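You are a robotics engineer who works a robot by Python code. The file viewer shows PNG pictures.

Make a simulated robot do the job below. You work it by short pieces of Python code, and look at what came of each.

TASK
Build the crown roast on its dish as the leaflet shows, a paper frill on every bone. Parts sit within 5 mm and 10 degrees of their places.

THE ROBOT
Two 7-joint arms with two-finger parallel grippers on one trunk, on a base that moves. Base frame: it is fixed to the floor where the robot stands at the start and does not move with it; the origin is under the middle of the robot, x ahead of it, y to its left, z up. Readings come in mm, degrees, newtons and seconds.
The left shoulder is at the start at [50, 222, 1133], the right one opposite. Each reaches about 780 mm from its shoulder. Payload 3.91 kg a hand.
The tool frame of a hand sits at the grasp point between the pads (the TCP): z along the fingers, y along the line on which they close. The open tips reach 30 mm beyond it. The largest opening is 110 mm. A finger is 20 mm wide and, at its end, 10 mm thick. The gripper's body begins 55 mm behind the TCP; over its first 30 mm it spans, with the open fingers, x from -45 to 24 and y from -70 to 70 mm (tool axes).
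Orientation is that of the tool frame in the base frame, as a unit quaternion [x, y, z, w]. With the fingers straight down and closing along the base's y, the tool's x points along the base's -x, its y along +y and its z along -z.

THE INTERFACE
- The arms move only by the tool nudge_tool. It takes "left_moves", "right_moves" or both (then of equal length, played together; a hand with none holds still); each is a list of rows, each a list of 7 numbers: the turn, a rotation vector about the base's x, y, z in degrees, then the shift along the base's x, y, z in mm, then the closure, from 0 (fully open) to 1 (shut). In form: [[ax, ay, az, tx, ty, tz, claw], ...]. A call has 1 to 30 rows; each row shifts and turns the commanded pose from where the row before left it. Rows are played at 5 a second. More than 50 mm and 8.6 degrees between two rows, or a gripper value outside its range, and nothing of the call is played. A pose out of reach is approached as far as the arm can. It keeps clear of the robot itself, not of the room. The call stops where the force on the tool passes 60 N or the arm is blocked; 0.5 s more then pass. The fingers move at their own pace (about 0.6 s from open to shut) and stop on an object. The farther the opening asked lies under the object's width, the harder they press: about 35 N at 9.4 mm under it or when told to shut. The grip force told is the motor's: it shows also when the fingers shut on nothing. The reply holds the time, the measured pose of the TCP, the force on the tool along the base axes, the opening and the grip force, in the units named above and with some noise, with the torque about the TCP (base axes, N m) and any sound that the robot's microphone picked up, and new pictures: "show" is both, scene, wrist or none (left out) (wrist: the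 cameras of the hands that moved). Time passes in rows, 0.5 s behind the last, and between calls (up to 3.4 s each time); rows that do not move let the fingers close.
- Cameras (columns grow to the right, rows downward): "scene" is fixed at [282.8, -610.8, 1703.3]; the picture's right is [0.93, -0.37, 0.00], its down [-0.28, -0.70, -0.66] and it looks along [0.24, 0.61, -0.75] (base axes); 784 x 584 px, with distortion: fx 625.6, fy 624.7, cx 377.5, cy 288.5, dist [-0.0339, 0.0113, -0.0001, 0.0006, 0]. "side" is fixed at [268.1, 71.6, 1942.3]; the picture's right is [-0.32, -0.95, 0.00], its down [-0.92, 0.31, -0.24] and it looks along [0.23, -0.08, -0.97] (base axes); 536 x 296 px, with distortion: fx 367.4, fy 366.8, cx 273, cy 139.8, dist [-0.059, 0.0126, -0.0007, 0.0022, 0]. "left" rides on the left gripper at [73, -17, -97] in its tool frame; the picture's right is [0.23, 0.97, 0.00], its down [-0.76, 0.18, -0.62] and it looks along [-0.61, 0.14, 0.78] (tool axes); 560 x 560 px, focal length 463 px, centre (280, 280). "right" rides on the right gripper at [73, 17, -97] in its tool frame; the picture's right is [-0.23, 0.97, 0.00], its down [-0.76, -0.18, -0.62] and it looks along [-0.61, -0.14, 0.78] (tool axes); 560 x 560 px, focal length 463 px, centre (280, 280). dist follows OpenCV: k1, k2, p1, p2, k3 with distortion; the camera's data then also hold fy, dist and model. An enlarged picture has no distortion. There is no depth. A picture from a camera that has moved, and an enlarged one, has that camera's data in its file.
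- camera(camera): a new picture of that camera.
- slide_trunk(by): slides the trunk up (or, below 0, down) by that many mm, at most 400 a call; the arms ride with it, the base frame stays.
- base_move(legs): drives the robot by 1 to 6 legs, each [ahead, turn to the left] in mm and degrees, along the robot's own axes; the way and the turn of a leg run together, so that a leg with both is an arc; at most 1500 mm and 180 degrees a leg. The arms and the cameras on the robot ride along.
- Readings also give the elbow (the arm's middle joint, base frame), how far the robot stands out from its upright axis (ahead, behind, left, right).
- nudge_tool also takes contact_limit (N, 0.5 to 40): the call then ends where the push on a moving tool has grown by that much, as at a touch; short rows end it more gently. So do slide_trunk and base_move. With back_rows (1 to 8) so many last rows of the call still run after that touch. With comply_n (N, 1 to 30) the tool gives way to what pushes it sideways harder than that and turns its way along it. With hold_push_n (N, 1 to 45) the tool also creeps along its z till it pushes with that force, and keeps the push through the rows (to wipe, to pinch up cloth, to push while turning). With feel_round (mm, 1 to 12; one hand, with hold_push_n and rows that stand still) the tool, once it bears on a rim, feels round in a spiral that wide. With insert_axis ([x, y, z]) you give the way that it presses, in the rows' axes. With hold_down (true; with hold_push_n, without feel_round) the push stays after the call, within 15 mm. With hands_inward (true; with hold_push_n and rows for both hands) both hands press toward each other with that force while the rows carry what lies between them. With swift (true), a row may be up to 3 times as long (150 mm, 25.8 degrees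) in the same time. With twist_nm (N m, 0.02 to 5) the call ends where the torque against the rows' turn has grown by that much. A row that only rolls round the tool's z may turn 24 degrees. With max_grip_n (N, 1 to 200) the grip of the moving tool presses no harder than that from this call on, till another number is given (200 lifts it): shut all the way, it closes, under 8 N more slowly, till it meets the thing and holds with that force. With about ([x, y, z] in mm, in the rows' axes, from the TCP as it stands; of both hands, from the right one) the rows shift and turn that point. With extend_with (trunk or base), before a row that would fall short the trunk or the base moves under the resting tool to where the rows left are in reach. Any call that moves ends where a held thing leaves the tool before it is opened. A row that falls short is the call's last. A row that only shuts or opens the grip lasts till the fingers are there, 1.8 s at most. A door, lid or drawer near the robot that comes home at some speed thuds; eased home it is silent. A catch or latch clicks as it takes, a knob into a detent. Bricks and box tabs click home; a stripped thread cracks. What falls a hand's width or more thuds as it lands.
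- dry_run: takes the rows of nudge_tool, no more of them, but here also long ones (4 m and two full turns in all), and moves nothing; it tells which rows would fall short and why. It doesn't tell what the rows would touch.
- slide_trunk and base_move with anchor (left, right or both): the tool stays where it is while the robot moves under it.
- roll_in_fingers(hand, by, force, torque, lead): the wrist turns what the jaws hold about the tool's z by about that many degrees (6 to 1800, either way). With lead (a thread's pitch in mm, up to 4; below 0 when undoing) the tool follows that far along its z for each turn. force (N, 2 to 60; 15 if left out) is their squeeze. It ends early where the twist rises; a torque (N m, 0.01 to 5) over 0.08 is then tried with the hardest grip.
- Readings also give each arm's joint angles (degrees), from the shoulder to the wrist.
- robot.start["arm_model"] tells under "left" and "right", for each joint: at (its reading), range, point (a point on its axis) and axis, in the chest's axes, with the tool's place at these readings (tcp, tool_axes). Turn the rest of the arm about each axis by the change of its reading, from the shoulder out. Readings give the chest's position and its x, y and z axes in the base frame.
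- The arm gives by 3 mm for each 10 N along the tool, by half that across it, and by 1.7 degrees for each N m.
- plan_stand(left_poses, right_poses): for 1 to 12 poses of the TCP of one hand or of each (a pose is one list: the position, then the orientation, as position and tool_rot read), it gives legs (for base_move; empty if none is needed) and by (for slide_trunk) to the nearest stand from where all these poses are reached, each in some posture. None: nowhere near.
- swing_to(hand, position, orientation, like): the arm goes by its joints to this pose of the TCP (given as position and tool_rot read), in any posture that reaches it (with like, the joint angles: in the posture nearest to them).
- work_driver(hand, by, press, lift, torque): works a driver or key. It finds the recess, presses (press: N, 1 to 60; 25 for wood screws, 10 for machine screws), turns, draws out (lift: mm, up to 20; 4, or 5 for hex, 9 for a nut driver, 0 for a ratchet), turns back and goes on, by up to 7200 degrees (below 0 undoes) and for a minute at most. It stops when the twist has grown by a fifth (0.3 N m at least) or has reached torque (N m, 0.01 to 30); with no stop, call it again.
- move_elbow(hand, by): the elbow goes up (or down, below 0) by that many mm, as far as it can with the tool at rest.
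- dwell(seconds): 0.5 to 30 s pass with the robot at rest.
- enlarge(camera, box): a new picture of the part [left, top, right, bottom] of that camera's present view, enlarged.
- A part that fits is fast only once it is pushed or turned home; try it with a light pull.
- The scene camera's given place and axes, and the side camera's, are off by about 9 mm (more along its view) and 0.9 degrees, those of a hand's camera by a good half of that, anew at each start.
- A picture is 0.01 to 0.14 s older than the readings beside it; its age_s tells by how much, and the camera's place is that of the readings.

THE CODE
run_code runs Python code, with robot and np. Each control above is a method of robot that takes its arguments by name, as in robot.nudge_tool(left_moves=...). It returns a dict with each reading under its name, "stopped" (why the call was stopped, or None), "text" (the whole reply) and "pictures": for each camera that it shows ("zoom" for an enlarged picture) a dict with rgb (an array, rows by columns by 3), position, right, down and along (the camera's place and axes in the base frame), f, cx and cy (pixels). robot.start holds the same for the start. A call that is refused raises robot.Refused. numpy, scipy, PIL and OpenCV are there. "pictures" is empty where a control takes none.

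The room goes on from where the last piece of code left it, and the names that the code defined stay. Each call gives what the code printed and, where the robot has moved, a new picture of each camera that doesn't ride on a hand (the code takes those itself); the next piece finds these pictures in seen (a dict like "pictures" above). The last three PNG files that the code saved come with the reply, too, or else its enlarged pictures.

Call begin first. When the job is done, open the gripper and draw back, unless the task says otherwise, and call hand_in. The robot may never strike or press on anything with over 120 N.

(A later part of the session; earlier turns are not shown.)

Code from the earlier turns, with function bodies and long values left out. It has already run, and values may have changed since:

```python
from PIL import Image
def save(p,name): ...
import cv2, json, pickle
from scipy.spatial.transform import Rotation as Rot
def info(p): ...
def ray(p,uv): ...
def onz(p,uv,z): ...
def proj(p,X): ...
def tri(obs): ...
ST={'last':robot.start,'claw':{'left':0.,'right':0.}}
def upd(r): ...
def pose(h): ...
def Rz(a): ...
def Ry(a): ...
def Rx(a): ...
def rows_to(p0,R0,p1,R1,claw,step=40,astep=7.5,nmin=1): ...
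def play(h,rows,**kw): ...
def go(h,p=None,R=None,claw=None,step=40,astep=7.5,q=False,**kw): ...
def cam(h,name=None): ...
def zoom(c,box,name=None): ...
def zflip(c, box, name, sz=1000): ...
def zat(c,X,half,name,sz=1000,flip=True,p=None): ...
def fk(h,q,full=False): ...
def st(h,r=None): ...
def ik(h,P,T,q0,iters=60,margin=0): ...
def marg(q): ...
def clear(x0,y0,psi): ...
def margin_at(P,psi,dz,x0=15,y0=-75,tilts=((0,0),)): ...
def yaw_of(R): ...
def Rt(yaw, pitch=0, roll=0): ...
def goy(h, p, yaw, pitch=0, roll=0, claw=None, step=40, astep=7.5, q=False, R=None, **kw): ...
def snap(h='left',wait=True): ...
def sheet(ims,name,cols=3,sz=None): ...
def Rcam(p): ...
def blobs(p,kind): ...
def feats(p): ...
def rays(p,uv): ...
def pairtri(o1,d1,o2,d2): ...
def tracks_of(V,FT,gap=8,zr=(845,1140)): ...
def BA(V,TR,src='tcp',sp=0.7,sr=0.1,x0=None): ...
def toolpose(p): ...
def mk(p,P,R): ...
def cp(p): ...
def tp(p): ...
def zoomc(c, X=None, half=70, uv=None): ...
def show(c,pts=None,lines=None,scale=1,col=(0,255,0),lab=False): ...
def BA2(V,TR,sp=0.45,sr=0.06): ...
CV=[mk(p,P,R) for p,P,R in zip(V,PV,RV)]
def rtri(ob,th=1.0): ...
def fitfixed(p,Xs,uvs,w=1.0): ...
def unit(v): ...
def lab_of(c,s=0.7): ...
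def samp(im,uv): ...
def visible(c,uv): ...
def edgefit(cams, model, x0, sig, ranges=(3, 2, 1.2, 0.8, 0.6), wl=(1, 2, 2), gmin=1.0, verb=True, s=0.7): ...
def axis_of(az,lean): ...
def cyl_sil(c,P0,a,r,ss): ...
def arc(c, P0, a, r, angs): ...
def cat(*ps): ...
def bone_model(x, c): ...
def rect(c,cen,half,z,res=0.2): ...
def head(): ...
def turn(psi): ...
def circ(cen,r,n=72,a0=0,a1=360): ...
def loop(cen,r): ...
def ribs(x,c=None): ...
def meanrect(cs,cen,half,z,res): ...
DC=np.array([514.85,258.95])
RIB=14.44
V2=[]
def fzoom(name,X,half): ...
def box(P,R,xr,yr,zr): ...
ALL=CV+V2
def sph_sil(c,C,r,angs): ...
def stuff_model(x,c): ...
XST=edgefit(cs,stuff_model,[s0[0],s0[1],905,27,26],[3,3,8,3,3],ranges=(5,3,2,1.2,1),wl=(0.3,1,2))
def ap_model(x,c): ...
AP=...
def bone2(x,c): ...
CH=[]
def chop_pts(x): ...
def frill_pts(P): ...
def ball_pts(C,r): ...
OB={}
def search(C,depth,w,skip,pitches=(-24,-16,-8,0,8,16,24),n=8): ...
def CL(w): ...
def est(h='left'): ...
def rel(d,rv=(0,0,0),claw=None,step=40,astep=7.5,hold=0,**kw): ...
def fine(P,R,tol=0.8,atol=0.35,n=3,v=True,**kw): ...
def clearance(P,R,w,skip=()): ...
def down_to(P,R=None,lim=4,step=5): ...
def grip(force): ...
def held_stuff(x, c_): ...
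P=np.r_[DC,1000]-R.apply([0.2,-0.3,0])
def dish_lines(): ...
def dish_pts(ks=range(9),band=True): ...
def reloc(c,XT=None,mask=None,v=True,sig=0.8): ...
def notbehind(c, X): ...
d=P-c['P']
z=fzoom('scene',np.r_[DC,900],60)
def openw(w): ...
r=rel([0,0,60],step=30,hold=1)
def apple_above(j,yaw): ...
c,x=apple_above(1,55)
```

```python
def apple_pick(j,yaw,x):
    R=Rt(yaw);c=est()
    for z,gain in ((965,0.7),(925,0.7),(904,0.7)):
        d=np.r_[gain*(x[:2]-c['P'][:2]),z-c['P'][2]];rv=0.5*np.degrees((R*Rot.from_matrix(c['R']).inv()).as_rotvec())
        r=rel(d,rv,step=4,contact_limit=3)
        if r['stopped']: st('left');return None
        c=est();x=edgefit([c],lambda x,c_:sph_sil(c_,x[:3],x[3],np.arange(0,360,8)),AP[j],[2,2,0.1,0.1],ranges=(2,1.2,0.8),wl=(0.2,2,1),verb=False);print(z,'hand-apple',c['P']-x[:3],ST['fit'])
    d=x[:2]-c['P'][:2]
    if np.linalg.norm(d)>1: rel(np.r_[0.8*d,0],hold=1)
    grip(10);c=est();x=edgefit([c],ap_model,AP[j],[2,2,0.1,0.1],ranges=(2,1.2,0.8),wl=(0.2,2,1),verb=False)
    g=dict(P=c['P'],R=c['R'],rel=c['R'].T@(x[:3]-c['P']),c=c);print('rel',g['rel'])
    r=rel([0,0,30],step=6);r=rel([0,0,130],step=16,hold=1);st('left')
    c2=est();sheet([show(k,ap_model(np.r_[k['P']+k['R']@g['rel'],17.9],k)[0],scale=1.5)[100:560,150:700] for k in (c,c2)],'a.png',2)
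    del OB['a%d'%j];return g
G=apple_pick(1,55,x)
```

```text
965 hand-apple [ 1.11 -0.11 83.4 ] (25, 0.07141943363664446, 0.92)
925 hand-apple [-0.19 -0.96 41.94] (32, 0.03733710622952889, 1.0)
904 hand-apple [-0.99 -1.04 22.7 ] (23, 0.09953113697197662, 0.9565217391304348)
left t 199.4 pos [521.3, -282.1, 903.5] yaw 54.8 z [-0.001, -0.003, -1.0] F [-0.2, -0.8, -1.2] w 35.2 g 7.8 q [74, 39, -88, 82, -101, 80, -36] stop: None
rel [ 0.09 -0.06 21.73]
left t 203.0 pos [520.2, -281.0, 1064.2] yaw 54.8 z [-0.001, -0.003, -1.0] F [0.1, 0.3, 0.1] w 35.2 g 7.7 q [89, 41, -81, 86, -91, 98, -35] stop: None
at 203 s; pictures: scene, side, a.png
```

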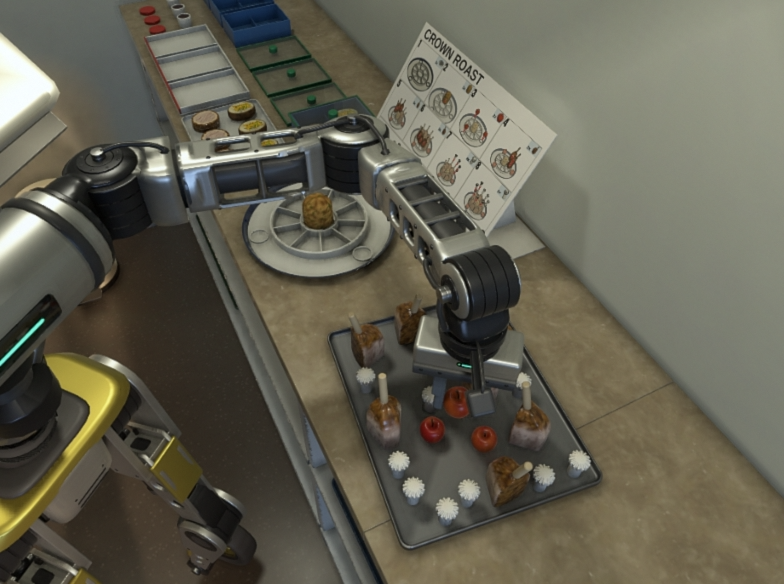

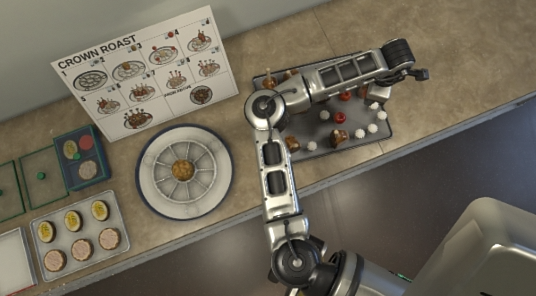

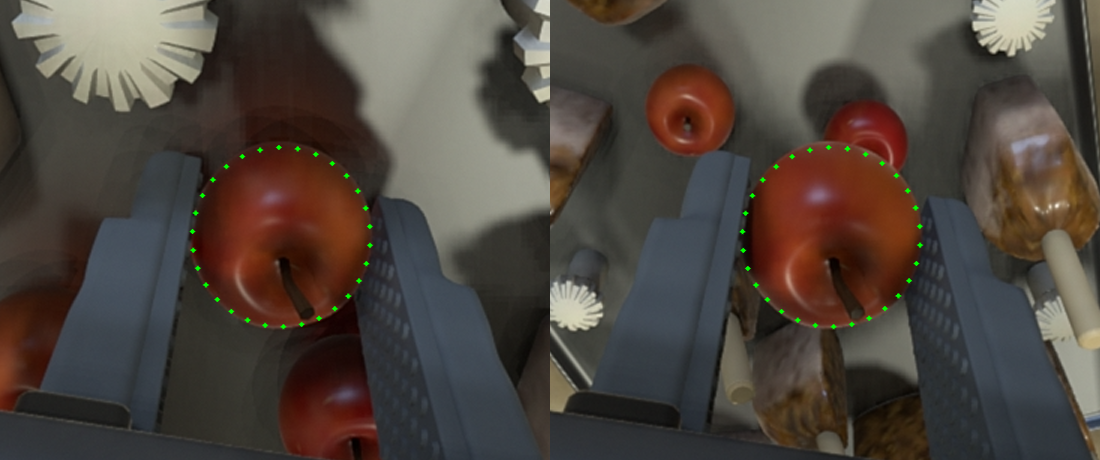

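```python
def pol(r_,a): return DC+r_*np.array([np.cos(np.radians(a)),np.sin(np.radians(a))])
def servo(P,R,zs,loc,gain=0.7,step=4,lim=3):
    c=loc()
    for z in zs:
        d=np.r_[gain*(P[:2]-c['P'][:2]),z-c['P'][2]];rv=0.5*np.degrees((R*Rot.from_matrix(c['R']).inv()).as_rotvec())
        r=rel(d,rv,step=step,contact_limit=lim)
        if r['stopped']: st('left');return None
        c=loc();print('  z %.1f'%c['P'][2],'off',c['P'][:2]-P[:2],'rot',np.degrees((Rot.from_matrix(c['R'])*R.inv()).as_rotvec()),ST['fit'][0])
    return c
def apple_place(g,ang,yaw,psi):
    turn(psi);R=Rt(yaw);P=np.r_[pol(116.3,ang),886]-R.apply(g['rel'])
    goy('left',np.r_[P[:2],1030],yaw,step=30);goy('left',np.r_[P[:2],970],yaw,step=15)
    c=servo(P,R,(940,922),lambda:reloc(est(),mask=notbehind,v=False))
    if c is None: return
    im1=show(c,lines=dish_lines(),scale=1.5)[:600]
    r=rel(np.r_[0.7*(P[:2]-c['P'][:2]),-8],step=2,contact_limit=2.5)
    if not r['stopped']: r=rel([0,0,-10],step=1,contact_limit=2.5)
    st('left');c=reloc(est(),mask=notbehind);print('off',c['P']-P,'rise',c['P'][2]-g['P'][2])
    z=fzoom('scene',P,45);sheet([im1,show(z)],'a.png',2)
apple_place(G,174.44,178,-10)
```

```text
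turn -> [13.6, -76.1, -9.5] None 
left t 208.2 pos [399.1, 271.4, 1029.2] yaw 178.2 z [-0.002, -0.002, -1.0] F [0.2, 1.2, -0.9] w 35.2 g 8.5 q [80, 92, -78, 120, -89, 91, 35] stop: None
left t 209.4 pos [398.5, 269.9, 968.3] yaw 177.9 z [-0.004, 0.0, -1.0] F [0.1, 0.3, 0.1] w 35.2 g 8.0 q [73, 91, -84, 119, -95, 80, 36] stop: None
  z 940.5 off [ 0.04 -1.63] rot [-0.17  0.17  0.  ] 28
  z 922.1 off [0.16 0.31] rot [ 0.35 -0.02 -0.03] 24
left t 215.9 pos [398.6, 269.9, 908.4] yaw 177.9 z [0.002, 0.006, -1.0] F [0.3, 0.2, -0.4] w 35.2 g 7.8 q [66, 88, -88, 116, -101, 71, 37] stop: stopped in row 8 (left hand): the force on the tool changed by as much as was asked; the commanded pose now lies on the row's line, as far along as the tool got
   >> stopped in row 8 (left hand): the force on the tool changed by as much as was asked; the commanded pose now lies on the row's line, as far along as the tool got
reloc [-0.45 -0.03  0.15] n 22 med 0.04 inl 0.91
off [-0.93 -0.77  0.69] rise 4.574213918235046
at 216 s; pictures: scene, side, a.png
```

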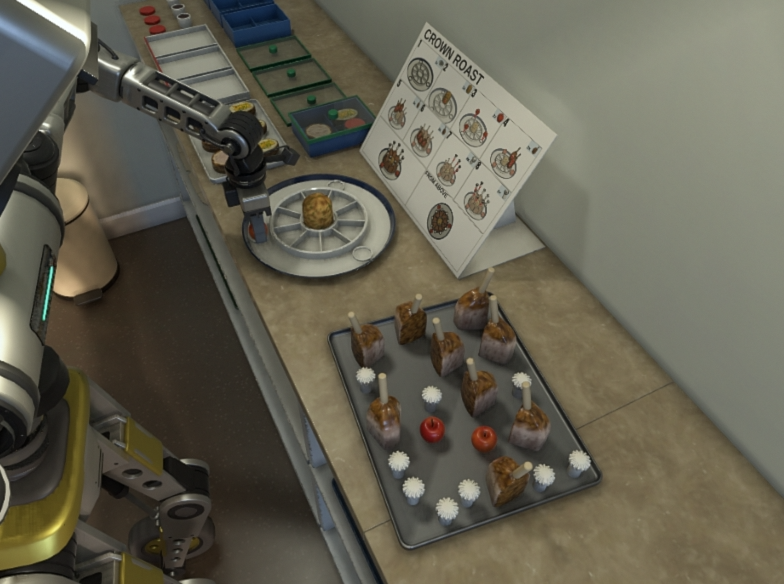

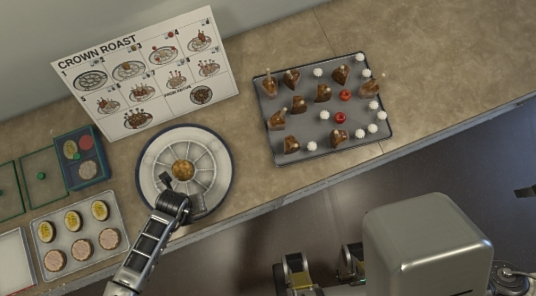

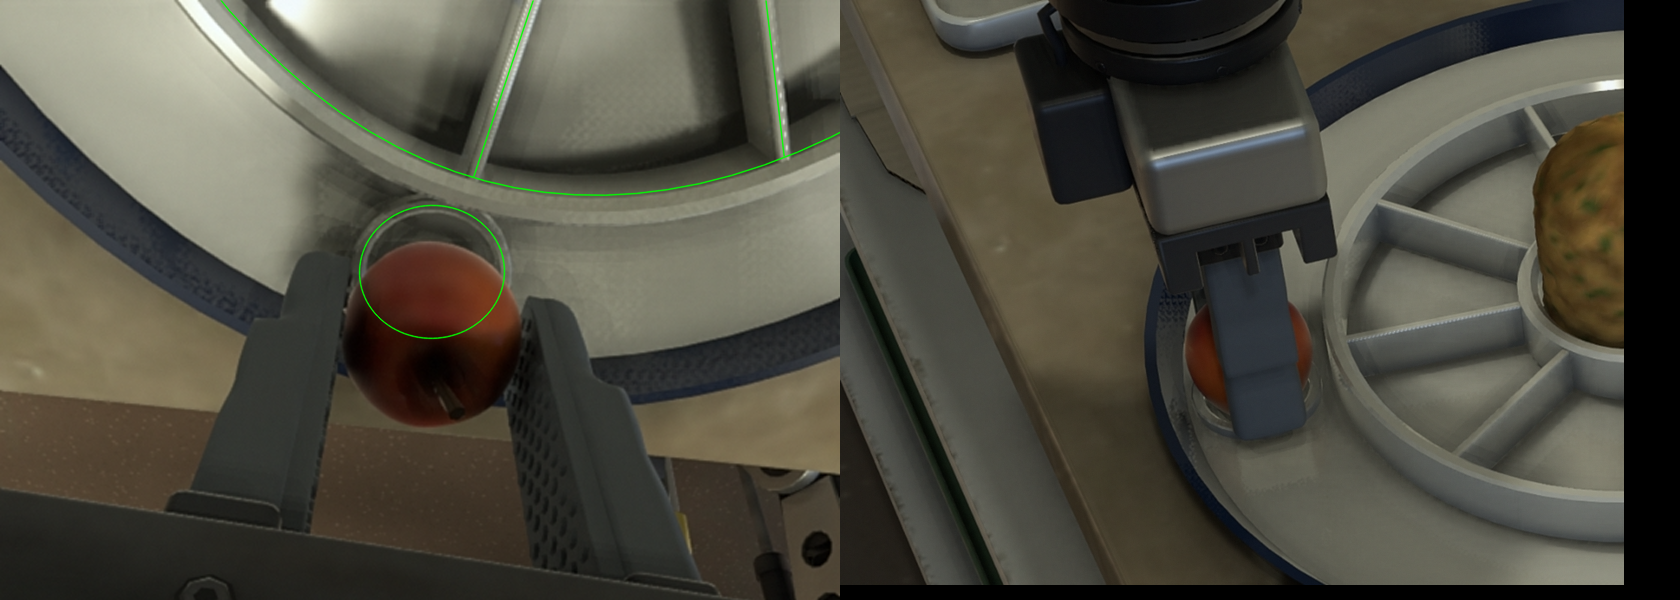

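```python
def apple_release(ang):
    openw(45);rel([0,0,40],step=6);rel([0,0,50],step=20,hold=1)
    c=reloc(est(),mask=notbehind,v=False);X=np.r_[pol(116.3,ang),886.2,17.9]
    x=edgefit([c],ap_model,X,[3,3,0.2,0.1],ranges=(2,1.2,1),wl=(0.2,2,1),verb=False);print('apple off',x-X,ST['fit'])
    z=zoomc(c,X[:3],60);im=show(z,lines=[loop(np.r_[X[:2],872],17)],pts=[X[:3]+[0,0,12]])
    rel([0,0,60],step=30);return im
im=apple_release(174.44);Image.fromarray(im).save('b.png')
goy('left',[480,200,1070],100);turn(-45)
c,x=apple_above(0,55)
G=apple_pick(0,55,x)
```

```text
left t 216.7 pos [399.8, 269.9, 908.2] yaw 177.9 z [0.002, 0.006, -1.0] F [0.2, -0.2, -0.6] w 45.5 g 0.1 q [66, 88, -88, 116, -101, 70, 37] stop: None
apple off [-0.65 -0.08  0.03  0.09] (23, 0.09285808436077231, 0.9130434782608695)
left t 223.1 pos [479.5, 198.4, 1064.8] yaw 99.8 z [-0.003, 0.003, -1.0] F [-0.3, -0.7, 0.0] w 45.5 g 0.1 q [79, 69, -69, 105, -91, 102, -36] stop: None
turn -> [15.2, -75.3, -44.2] None 
clear (7.8, 'c6', 'fing')
left t 226.6 pos [524.9, -226.0, 1051.5] yaw 54.8 z [-0.001, 0.002, -1.0] F [0.5, -0.1, 0.1] w 45.4 g 0.0 q [80, 49, -71, 96, -96, 102, -36] stop: None
left t 228.4 pos [522.0, -228.4, 1018.9] yaw 54.9 z [-0.003, 0.001, -1.0] F [-0.4, 0.8, 0.3] w 45.7 g 0.1 q [77, 49, -73, 96, -98, 98, -35] stop: None
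fit [ 523.09 -227.67  882.13   17.93] n 26 med 0.10 inl 1.00
apple off [0.15 0.9  0.01 0.09] hand off [-1.53 -0.33]
965 hand-apple [ 0.35 -2.33 84.15] (27, 0.08683701079165514, 1.0)
925 hand-apple [-0.14 -0.77 41.82] (22, 0.15520041040672178, 0.8636363636363636)
904 hand-apple [-0.09 -0.21 22.24] (27, 0.08536259254447807, 0.8888888888888888)
left t 237.1 pos [522.6, -229.6, 904.0] yaw 55.2 z [0.008, -0.007, -1.0] F [0.0, -1.2, 0.9] w 35.5 g 8.5 q [65, 48, -78, 92, -107, 84, -37] stop: None
rel [-0.31 -0.01 21.58]
left t 240.5 pos [522.3, -227.9, 1064.4] yaw 55.2 z [0.006, -0.008, -1.0] F [0.2, -0.7, -1.1] w 35.5 g 8.5 q [82, 49, -71, 96, -94, 103, -35] stop: None
at 241 s; pictures: scene, side, b.png, a.png
```

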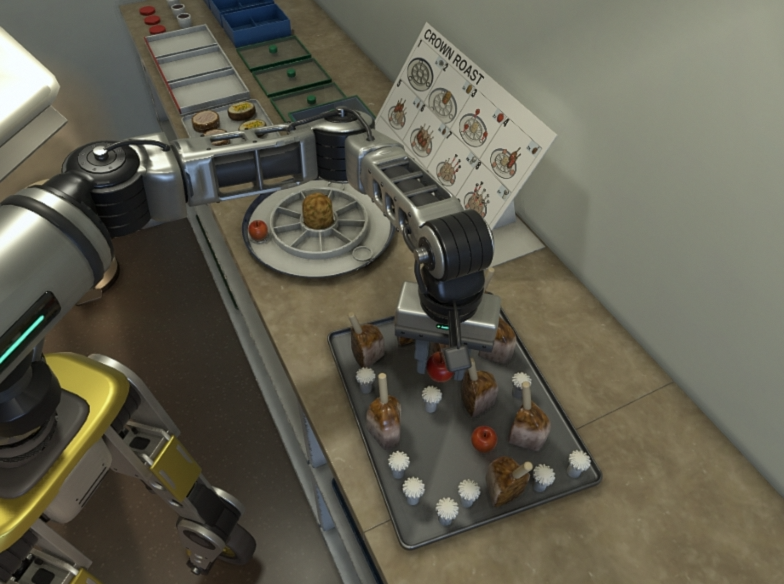

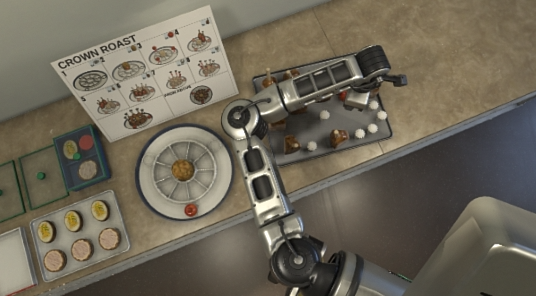

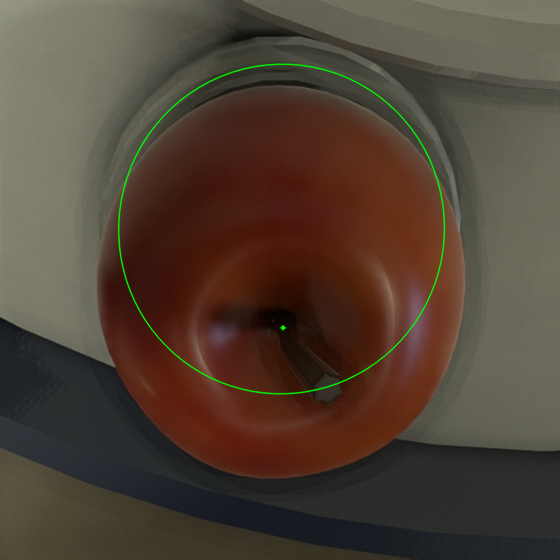

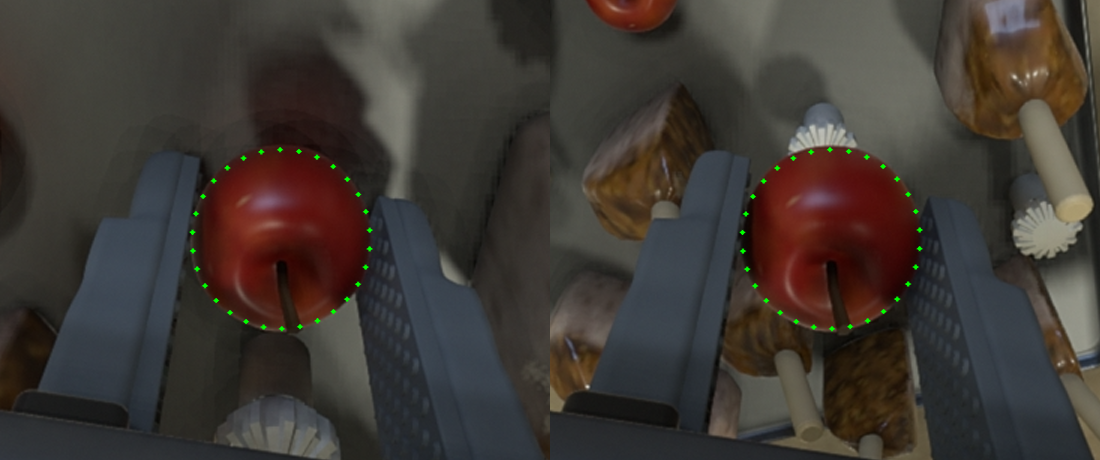

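```python
r=upd(robot.move_elbow(hand='left',by=40));st('left')
apple_place(G,54.44,230.6,-22)
```

```text
left t 241.5 pos [522.4, -227.8, 1064.1] yaw 55.2 z [0.007, -0.005, -1.0] F [-0.1, -0.7, -0.1] w 35.5 g 8.5 q [95, 50, -89, 96, -87, 94, -35] stop: None
turn -> [13.5, -74.1, -22.1] None 
left t 247.9 pos [580.8, 353.9, 1030.5] yaw -129.3 z [0.0, 0.004, -1.0] F [0.2, -0.2, 0.3] w 35.5 g 8.8 q [87, 86, -85, 72, -91, 91, 58] stop: None
left t 249.9 pos [584.1, 354.3, 969.5] yaw -129.4 z [-0.001, -0.003, -1.0] F [-0.2, -0.3, -0.3] w 35.5 g 8.4 q [79, 85, -89, 69, -87, 81, 57] stop: None
  z 940.8 off [-0.61 -1.34] rot [-0.13  0.04 -0.05] 25
  z 922.0 off [-0.47 -0.21] rot [-0.17  0.06 -0.11] 23
left t 256.8 pos [583.4, 355.5, 908.4] yaw -129.4 z [-0.001, -0.003, -1.0] F [0.0, 0.2, 0.2] w 35.5 g 8.7 q [71, 81, -92, 65, -84, 70, 55] stop: stopped in row 8 (left hand): the force on the tool changed by as much as was asked; the commanded pose now lies on the row's line, as far along as the tool got
   >> stopped in row 8 (left hand): the force on the tool changed by as much as was asked; the commanded pose now lies on the row's line, as far along as the tool got
reloc [-0.52 -1.12  0.63] n 18 med 0.03 inl 1.00
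off [0.1  0.16 1.18] rise 5.040615622113933
at 257 s; pictures: scene, side, a.png
```

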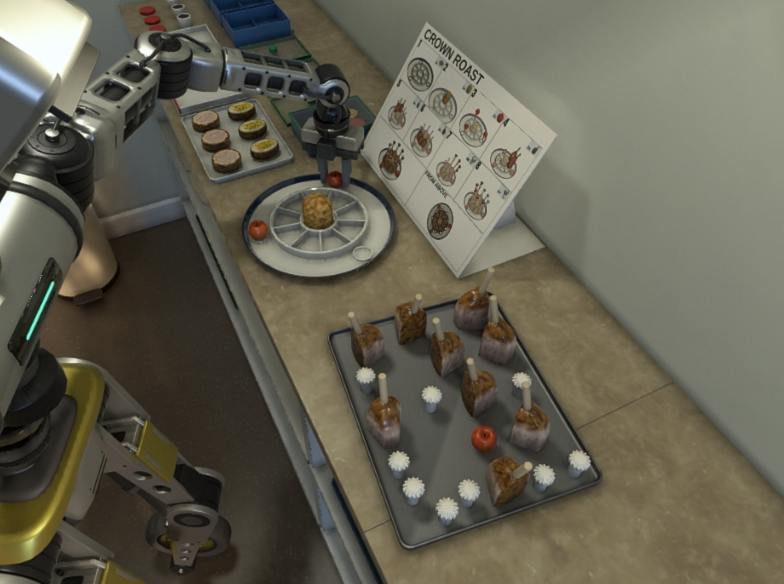

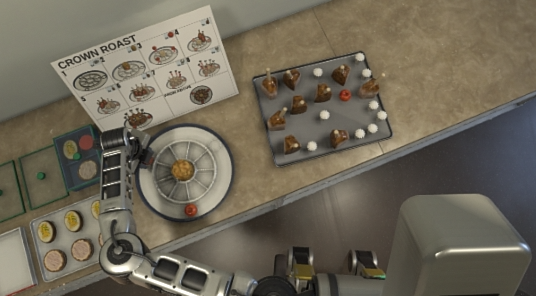

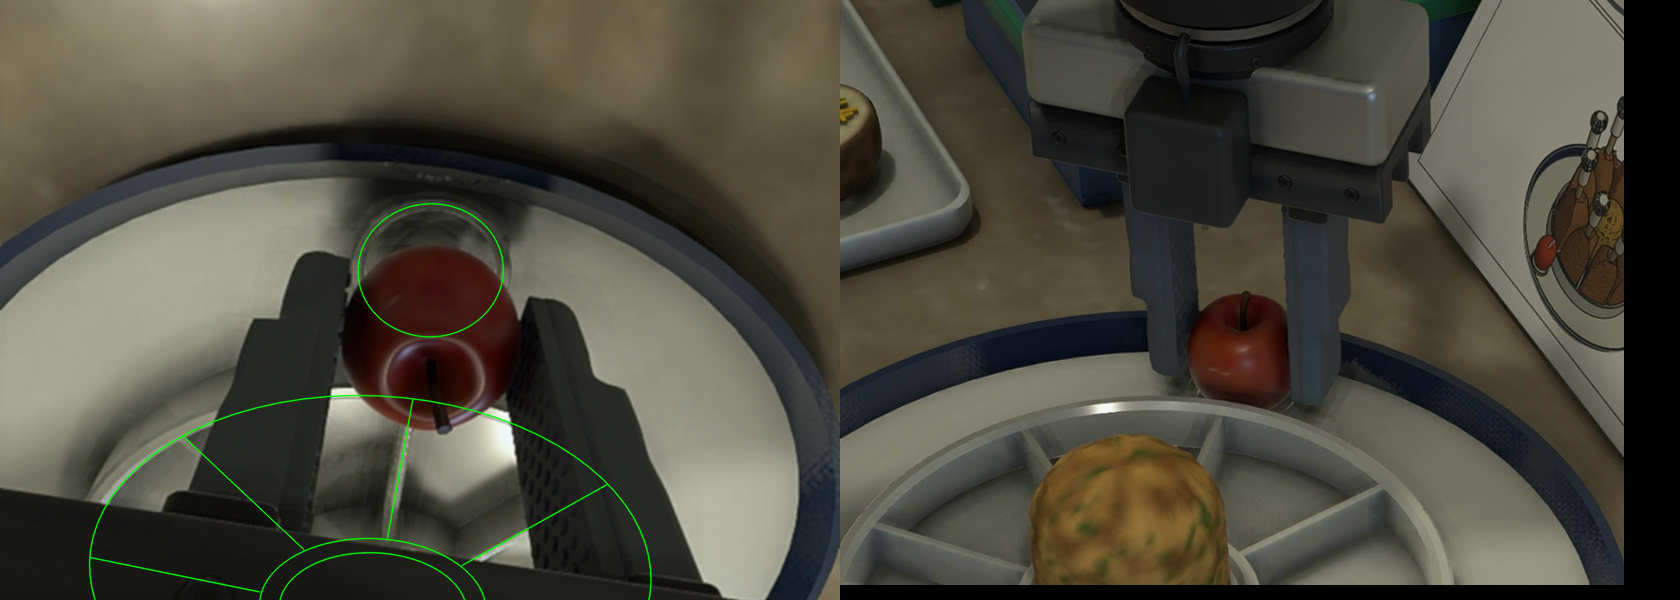

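```python
im=apple_release(54.44);Image.fromarray(im).save('b.png')
goy('left',[520,200,1070],215);turn(-55)
print([(y,clearance(np.r_[AP[2][:2],904],Rt(y),45,['a2'])) for y in range(195,240,5)])
c,x=apple_above(2,215)
Image.fromarray(show(c,ap_model(x,c)[0],scale=1.6)[:640]).save('a.png')
```

```text
left t 257.6 pos [583.7, 355.1, 908.4] yaw -129.4 z [-0.001, -0.003, -1.0] F [0.0, -0.4, 0.9] w 44.8 g 0.0 q [71, 81, -92, 65, -84, 70, 55] stop: None
apple off [-0.13 -0.24  0.03  0.1 ] (24, 0.1319367306733931, 0.9583333333333334)
left t 263.1 pos [520.0, 199.2, 1070.8] yaw -145.1 z [0.003, -0.001, -1.0] F [0.6, 0.3, -0.3] w 44.8 g 0.0 q [83, 86, -74, 105, -88, 99, 76] stop: None
turn -> [12.4, -76.7, -54.3] None 
[(195, (0.9, 'c5', 'body')), (200, (0.1, 'c5', 'body')), (205, (1.6, 'c5', 'body')), (210, (5.2, 'c5', 'body')), (215, (9.4, 'c5', 'cam')), (220, (5.7, 'c5', 'cam')), (225, (2.7, 'c5', 'cam')), (230, (1.5, 'c7', 'fing')), (235, (0.0, 'c7', 'fing'))]
clear (10.1, 'c5', 'cam')
left t 266.7 pos [586.4, -269.1, 1049.0] yaw -144.7 z [-0.001, 0.004, -1.0] F [-0.1, 0.3, 0.5] w 44.8 g 0.0 q [83, 57, -75, 84, -95, 99, 116] stop: None
left t 268.6 pos [582.8, -272.3, 1018.4] yaw -145.4 z [-0.003, 0.003, -1.0] F [0.3, 0.0, -0.7] w 44.8 g 0.0 q [80, 57, -76, 85, -96, 95, 116] stop: None
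fit [ 584.34 -270.19  882.19   17.91] n 25 med 0.05 inl 1.00
apple off [-0.59  0.1   0.    0.04] hand off [-1.33 -1.75]
at 269 s; pictures: scene, side, b.png, a.png
```

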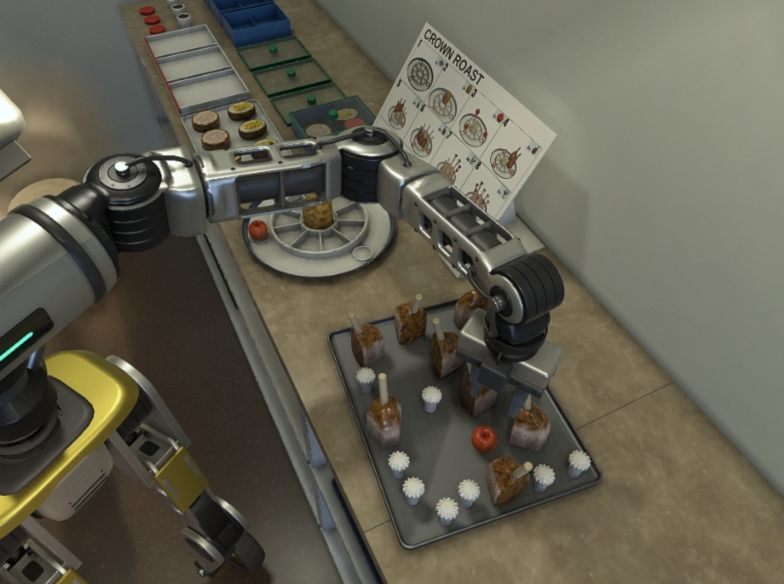

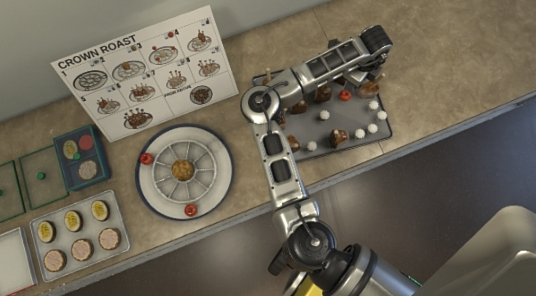

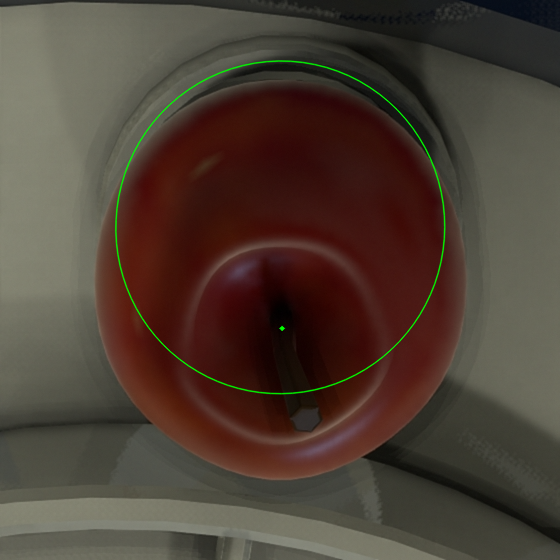

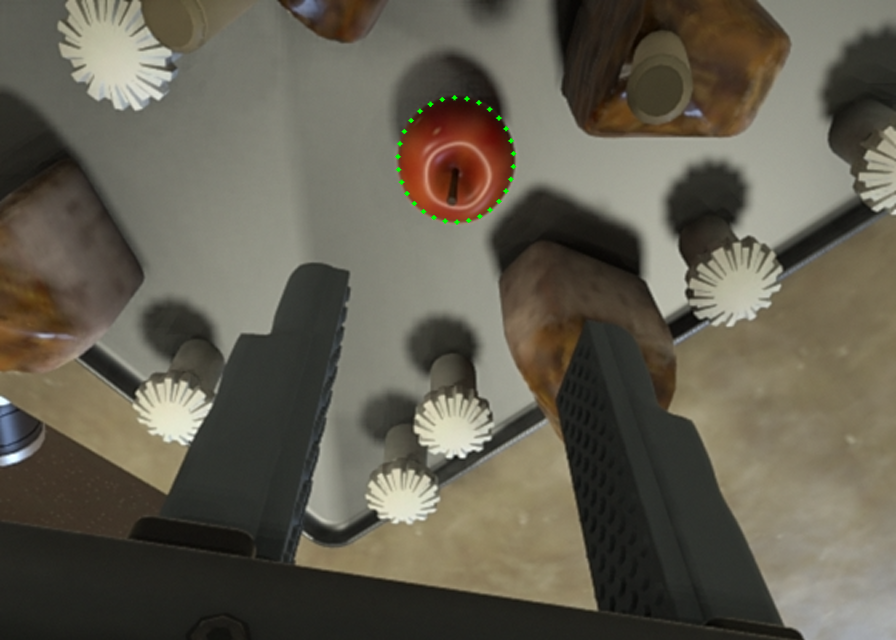

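```python
G=apple_pick(2,215,x)
if G is not None:
    r=upd(robot.move_elbow(hand='left',by=30))
    import shutil;shutil.copy('a.png','b.png')
    apple_place(G,294.44,284,-20)
```

```text
965 hand-apple [ 0.22 -0.26 83.97] (30, 0.06813089188757587, 1.0)
925 hand-apple [ 0.1   0.48 42.9 ] (26, 0.044944601770505195, 0.9615384615384616)
904 hand-apple [ 0.37  0.43 23.07] (24, 0.08441459814669684, 0.875)
left t 277.6 pos [584.9, -270.2, 905.5] yaw -145.0 z [-0.003, 0.003, -1.0] F [0.1, 0.6, -0.4] w 35.7 g 8.0 q [68, 55, -80, 80, -101, 80, 114] stop: None
rel [-0.67  0.13 22.98]
left t 281.1 pos [586.8, -271.0, 1063.6] yaw -145.0 z [-0.001, 0.002, -1.0] F [-0.9, -0.9, -0.8] w 35.7 g 7.4 q [83, 57, -73, 84, -95, 101, 116] stop: None
turn -> [13.7, -75.0, -20.6] None 
left t 286.1 pos [561.2, 151.9, 1030.0] yaw -75.6 z [0.003, 0.0, -1.0] F [0.6, -1.2, -0.3] w 35.7 g 8.2 q [91, 72, -91, 95, -90, 90, 148] stop: None
left t 288.0 pos [564.9, 155.5, 971.4] yaw -76.4 z [0.002, 0.003, -1.0] F [-0.4, 0.1, 0.3] w 35.7 g 8.4 q [84, 71, -93, 94, -92, 82, 146] stop: None
  z 941.4 off [0.99 0.11] rot [ 0.16 -0.02 -0.35] 26
  z 921.1 off [ 1.   -0.03] rot [0.09 0.01 0.17] 23
left t 294.9 pos [563.4, 154.7, 908.2] yaw -75.8 z [-0.002, 0.001, -1.0] F [0.6, 0.0, 1.2] w 35.7 g 8.0 q [81, 68, -100, 90, -94, 72, 147] stop: stopped in row 7 (left hand): the force on the tool changed by as much as was asked; the commanded pose now lies on the row's line, as far along as the tool got
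   >> stopped in row 7 (left hand): the force on the tool changed by as much as was asked; the commanded pose now lies on the row's line, as far along as the tool got
reloc [-0.35 -0.43  0.97] n 22 med 0.05 inl 0.91
off [0.15 0.15 0.1 ] rise 3.894945627873085
at 295 s; pictures: scene, side, b.png, a.png
```

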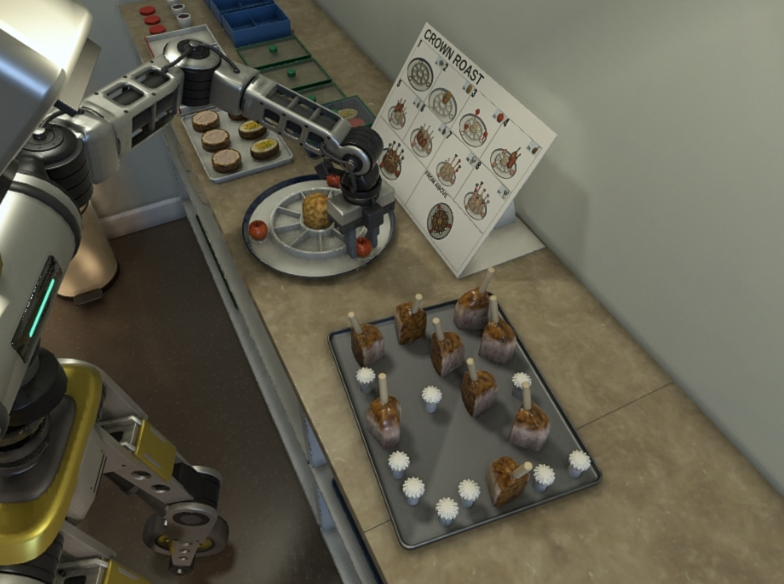

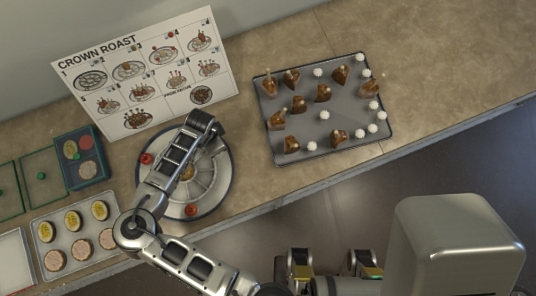

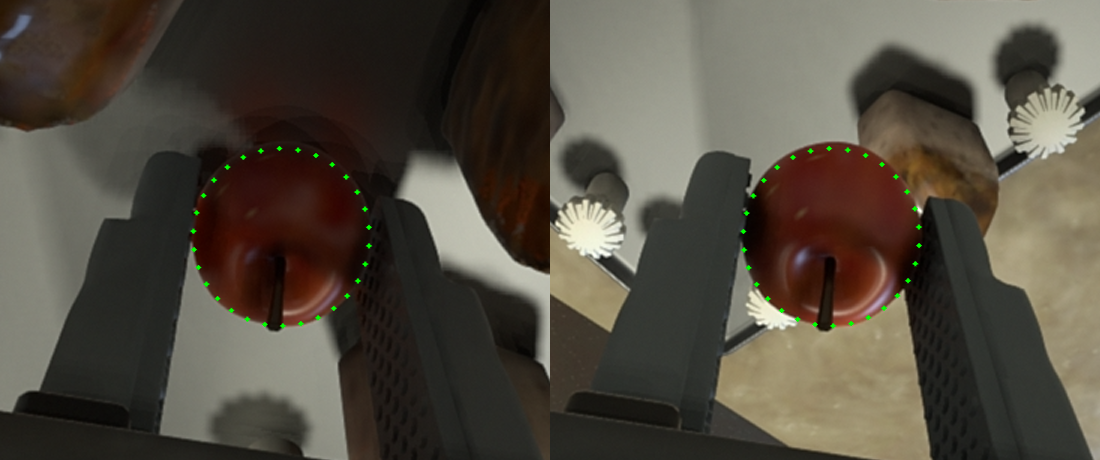

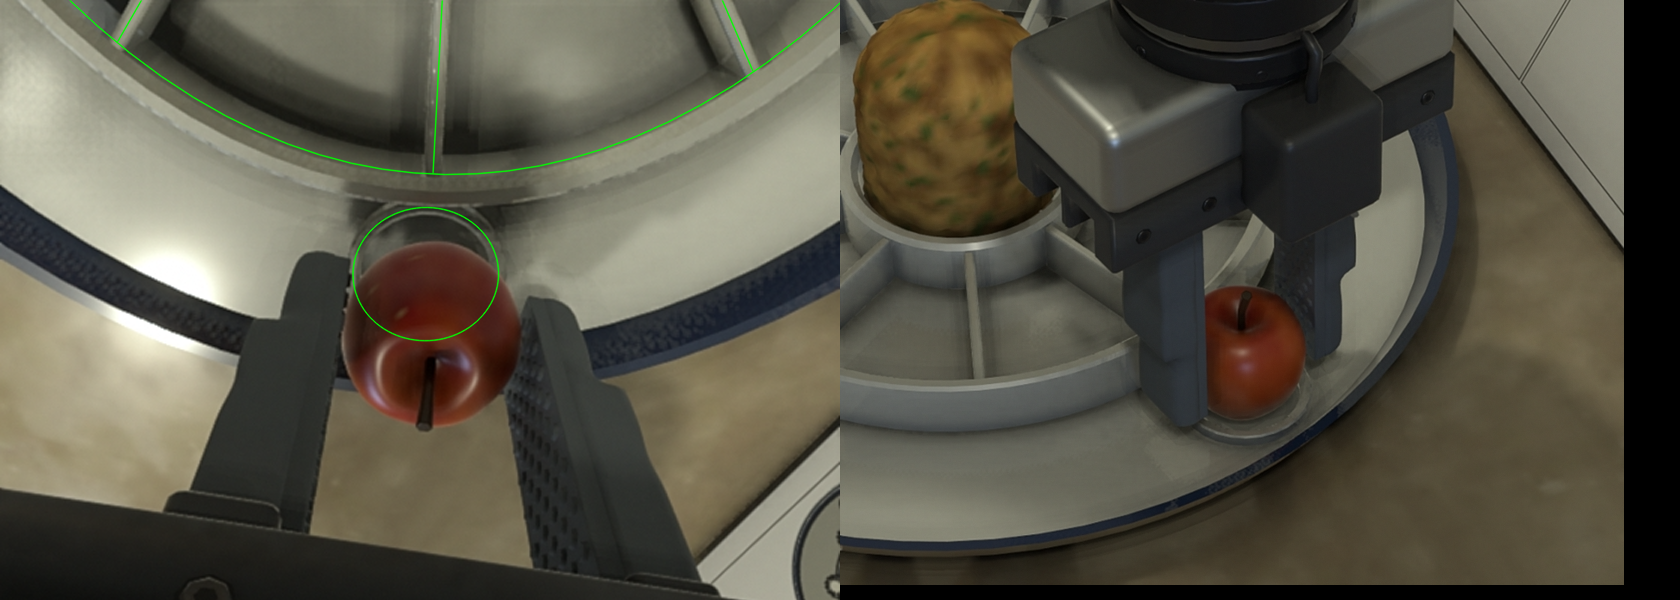

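```python
im=apple_release(294.44);Image.fromarray(im).save('b.png')
def chop_frame(x):
    u=np.array([np.cos(np.radians(x[2])),np.sin(np.radians(x[2])),0]);return np.array([x[0],x[1],x[3]]),u,np.array([-u[1],u[0],0])
def foot_edges(s):
    # s: inner radial, inner half width, corner radial, corner half width, outer radial, dz
    E=[];t=np.linspace(0.1,0.9,9)
    for sg in (1,-1):
        A=np.array([s[0],sg*s[1]]);B=np.array([s[2],sg*s[3]]);E.append((A+np.outer(t,B-A),np.tile(unit(B-A),(9,1)),np.array([-0.34,sg*0.94])))
    y=np.linspace(-0.85,0.85,9);E.append((np.c_[s[4]+(s[2]-s[4])*y*y,y*s[3]],unit(np.c_[2*(s[2]-s[4])*y/s[3],np.ones(9)]),np.array([1,0.])))
    y=np.linspace(-0.7,0.7,4);E.append((np.c_[np.full(4,s[0]),y*s[1]],np.tile([0,1.],(4,1)),np.array([-1,0.])))
    return E
def foot_model(s,c,xs):
    X=[np.zeros((0,3))];T=[np.zeros((0,3))]
    for x in xs:
        O,u,n=chop_frame(x);B=np.array([u,n]);v=unit(c['position']-(O-28*u+[0,0,-117]))
        for Pq,Tq,N in foot_edges(s):
            if (N@B)@v>0.25: X.append(O+Pq@B+[0,0,s[5]]);T.append(Tq@B)
    return np.vstack(X),np.vstack(T)
FS=edgefit(ALL,lambda s,c:foot_model(s,c,[CH[j] for j in (1,3,4,5,6,7,8)]),[-50,9,-10.1,24.4,-6.7,-118],[3,3,3,3,3,3],ranges=(2,1.2,0.8,0.6),gmin=1.5)
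sheet([show(c,foot_model(FS,c,CH)[0],scale=1.5)[:600] for c in (CV[0],CV[7],CV[9],V2[1])],'a.png',2)
```

```text
left t 295.7 pos [563.3, 154.8, 908.1] yaw -75.8 z [-0.002, 0.001, -1.0] F [0.3, 0.2, 0.2] w 45.1 g 0.0 q [81, 68, -100, 90, -94, 72, 147] stop: None
apple off [0.15 0.5  0.01 0.02] (15, 0.09411668516576362, 0.9333333333333333)
fit [ -50.66   10.71   -8.1    26.36   -3.85 -115.03] n 397 med 0.15 inl 0.66
at 300 s; pictures: scene, side, b.png, a.png
```

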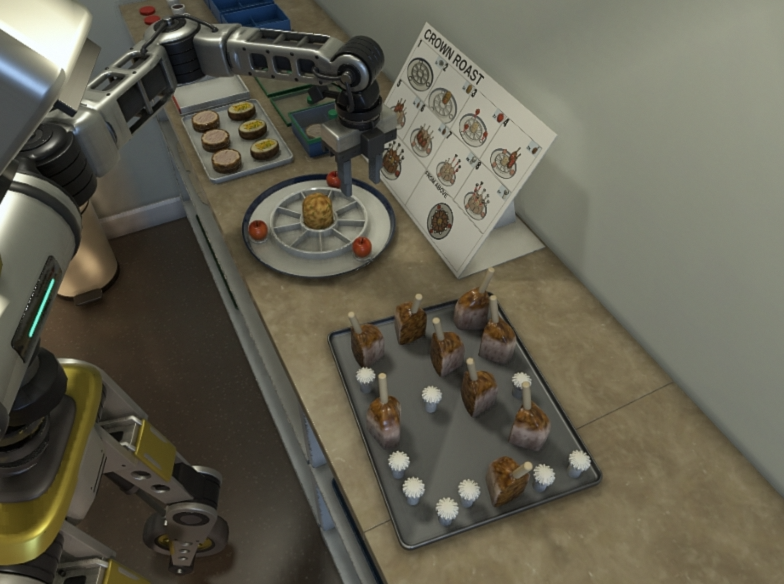

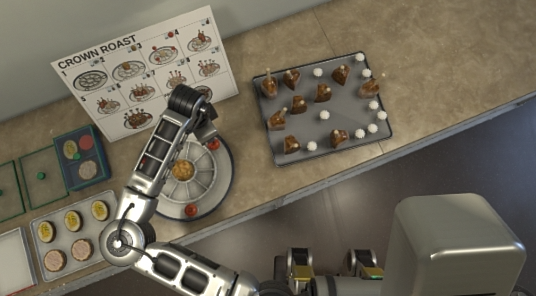

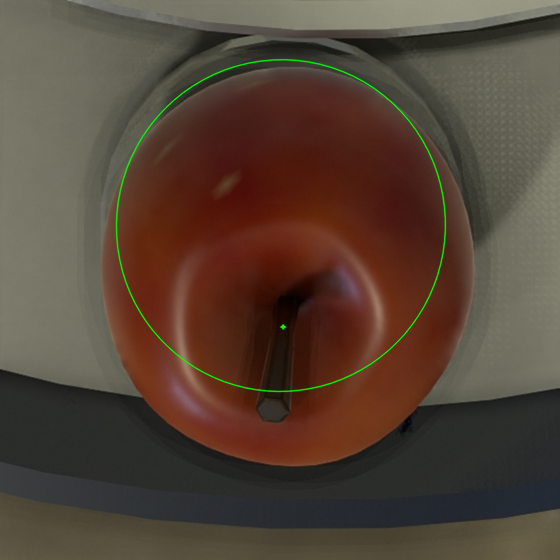

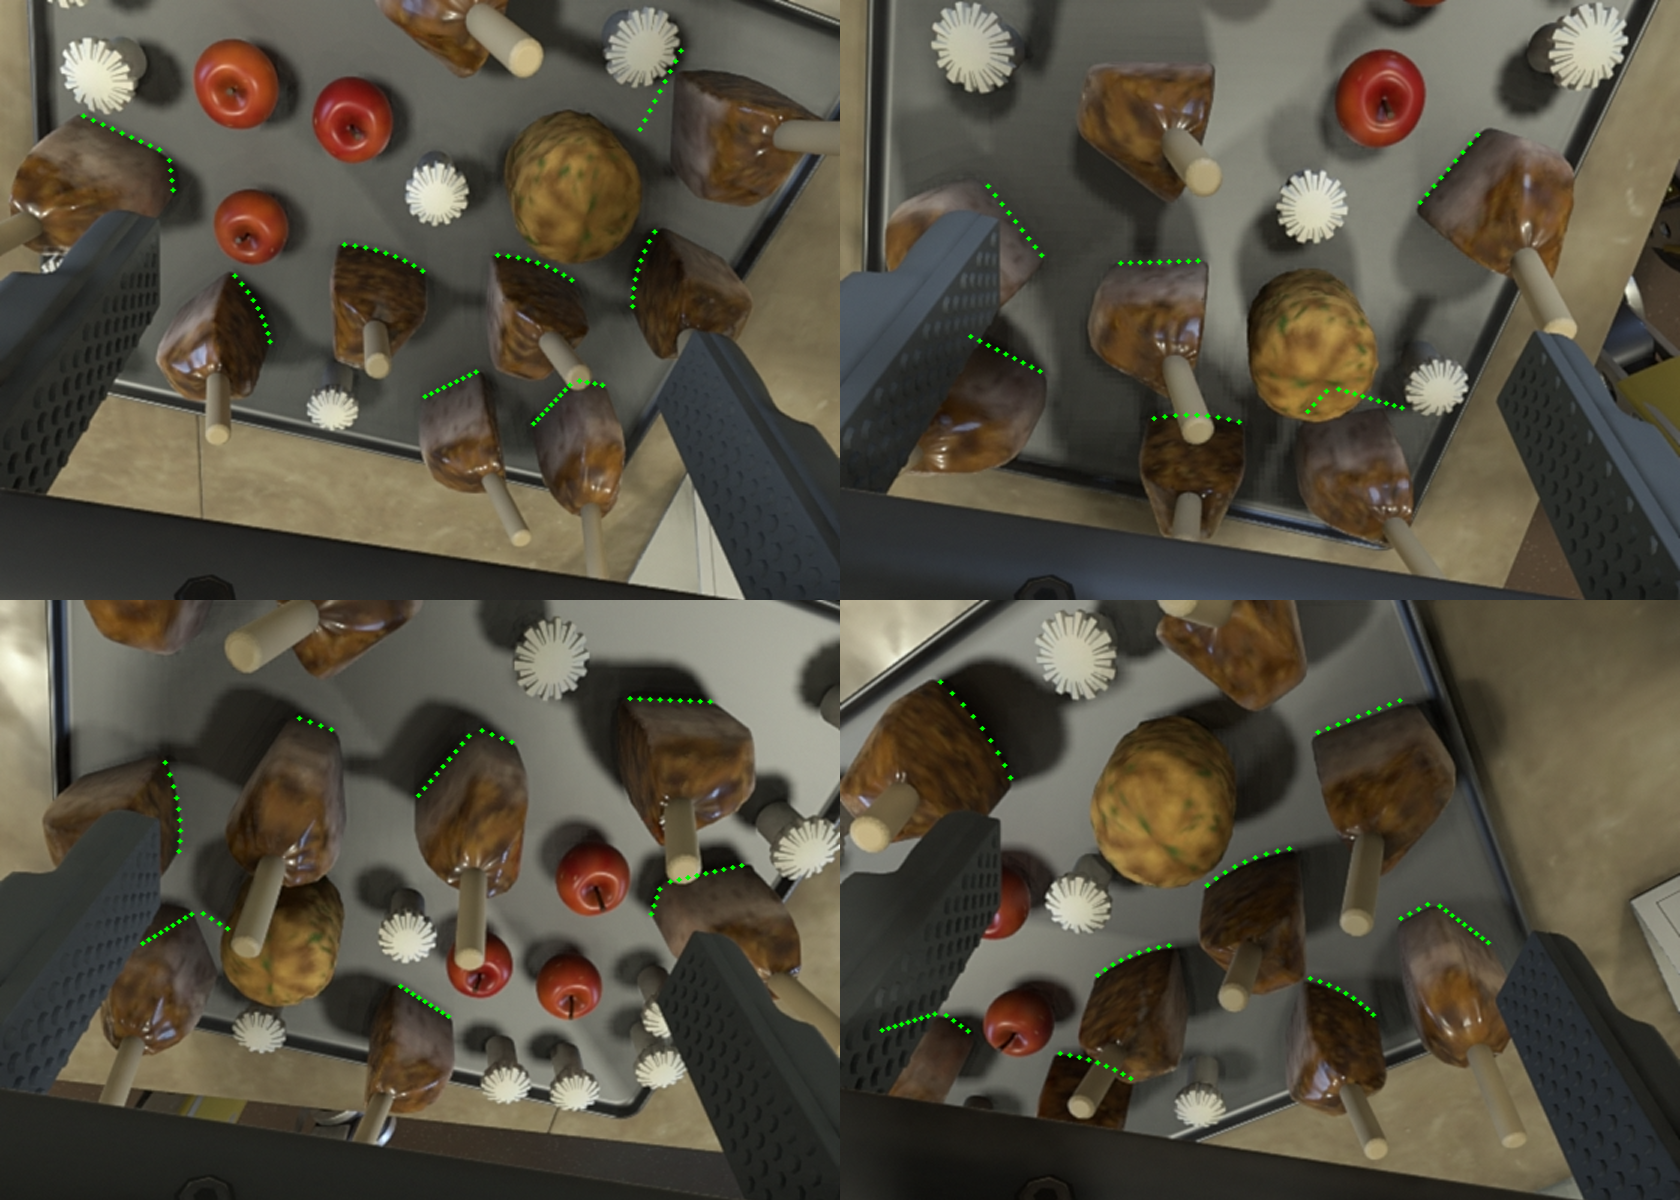

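```python
def finger_mask(c):
    if 'fm' not in c:
        H,W=c['rgb'].shape[:2];m=np.zeros((H,W),np.uint8);w=c.get('w',c['raw'].get('w',ST['last']['left_gripper_width']));t=tp(c)
        for s in (1,-1):
            for z0,z1,th,hx in [(12,30.7,11.5,10.7),(-25,13,16,11),(-55,-25,22,13)]:
                Q=np.array([[x,s*y,z] for x in (-hx,hx) for y in (w/2-0.3,w/2+th) for z in (z0,z1)])
                cv2.fillConvexPoly(m,cv2.convexHull(np.round(proj(t,Q)).astype(np.int32)),1)
        c['fm']=cv2.dilate(m,np.ones((3,3),np.uint8))
    return c['fm']
def visible(c,uv):
    H,W=c['rgb'].shape[:2];ok=(uv[:,0]>3)&(uv[:,0]<W-4)&(uv[:,1]>3)&(uv[:,1]<H-4)
    if 'P' in c:
        u=(uv[:,0]-c['cx'])/c['f']*463.1+279.5;v=(uv[:,1]-c['cy'])/c['f']*463.1+279.5
        ok&=v<322+u*0.143
        ok&=finger_mask(c)[np.clip(uv[:,1].astype(int),0,H-1),np.clip(uv[:,0].astype(int),0,W-1)]==0
    return ok
def chop_model(x,c,ref=None):
    # foot edges are chosen by the reference pose, so that their number stays the same in a fit
    ref=x if ref is None else ref
    O,u,n=chop_frame(x);B=np.array([u,n]);O0,u0,n0=chop_frame(ref);v=unit(c['position']-(O0-28*u0+[0,0,-117]));o=[bone2(x,c)]
    for Pq,Tq,N in foot_edges(FS):
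        if (N@np.array([u0,n0]))@v>0.22: o.append((O+Pq@B+[0,0,FS[5]],Tq@B))
    return cat(*o)
def fit_chop(cs,x0,sig=(3,3,5,0.2),ranges=(2,1.2,0.8,0.6),verb=True):
    x0=np.array(x0,float);return edgefit(cs,lambda x,c:chop_model(x,c,x0),x0,sig,ranges=ranges,gmin=1.5,verb=verb)
near=lambda x:[c for c in ALL if visible(c,proj(c,[[x[0],x[1],981],[x[0],x[1],900]])).any()]
for az in (165,172,180,188,195): fit_chop(near(CH[0]),[464.5,-60.5,az,981.35],ranges=(3,2,1.2,0.8,0.6))
CH[0]=fit_chop(near(CH[0]),[464.5,-60.5,180,981.35],ranges=(3,2,1.2,0.8,0.6))
for j in range(9):
    x=fit_chop(near(CH[j]),CH[j]);print('    ',j,x-CH[j]);CH[j]=x;OB['c%d'%j]=chop_pts(x)
sheet([show(c,np.vstack([chop_model(x,c)[0] for x in CH]),scale=1.5)[:600] for c in (V2[0],V2[1],V2[2],V2[3])],'a.png',2)
```

```text
fit [464.26 -61.17 181.95 981.64] n 171 med 0.10 inl 0.91
fit [464.3  -61.21 182.22 981.54] n 178 med 0.09 inl 0.93
fit [464.3  -61.21 182.23 981.54] n 178 med 0.09 inl 0.93
fit [464.27 -61.19 182.14 981.55] n 180 med 0.09 inl 0.93
fit [464.27 -61.2  182.17 981.56] n 184 med 0.09 inl 0.92
fit [464.3  -61.21 182.23 981.54] n 178 med 0.09 inl 0.93
fit [464.27 -61.21 182.1  981.65] n 177 med 0.09 inl 0.93
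     0 [-0.03  0.   -0.13  0.11]
fit [570.49 -66.78 -83.27 981.46] n 274 med 0.10 inl 0.80
     1 [-0.11 -0.05 -1.81  0.08]
fit [698.15 -59.46   0.66 981.75] n 128 med 0.12 inl 0.69
     2 [0.16 0.   0.02 0.26]
fit [ 672.79 -110.59  115.12  981.19] n 221 med 0.14 inl 0.79
     3 [-0.11 -0.11  1.65 -0.16]
fit [ 574.22 -117.84  173.06  981.55] n 442 med 0.08 inl 0.86
     4 [-0.01  0.01 -0.2   0.04]
fit [ 586.93 -199.99  172.94  981.31] n 465 med 0.10 inl 0.81
     5 [ 0.03 -0.    0.26 -0.07]
fit [ 465.33 -176.6    84.4   981.06] n 383 med 0.14 inl 0.86
     6 [ 0.01  0.   -0.3  -0.1 ]
fit [ 638.14 -262.04  120.1   981.38] n 265 med 0.10 inl 0.81
     7 [ 0.05  0.01 -0.5  -0.04]
fit [ 579.48 -364.27  -84.97  981.23] n 174 med 0.12 inl 0.84
     8 [-0.07  0.02 -2.14 -0.19]
at 300 s; pictures: a.png
```

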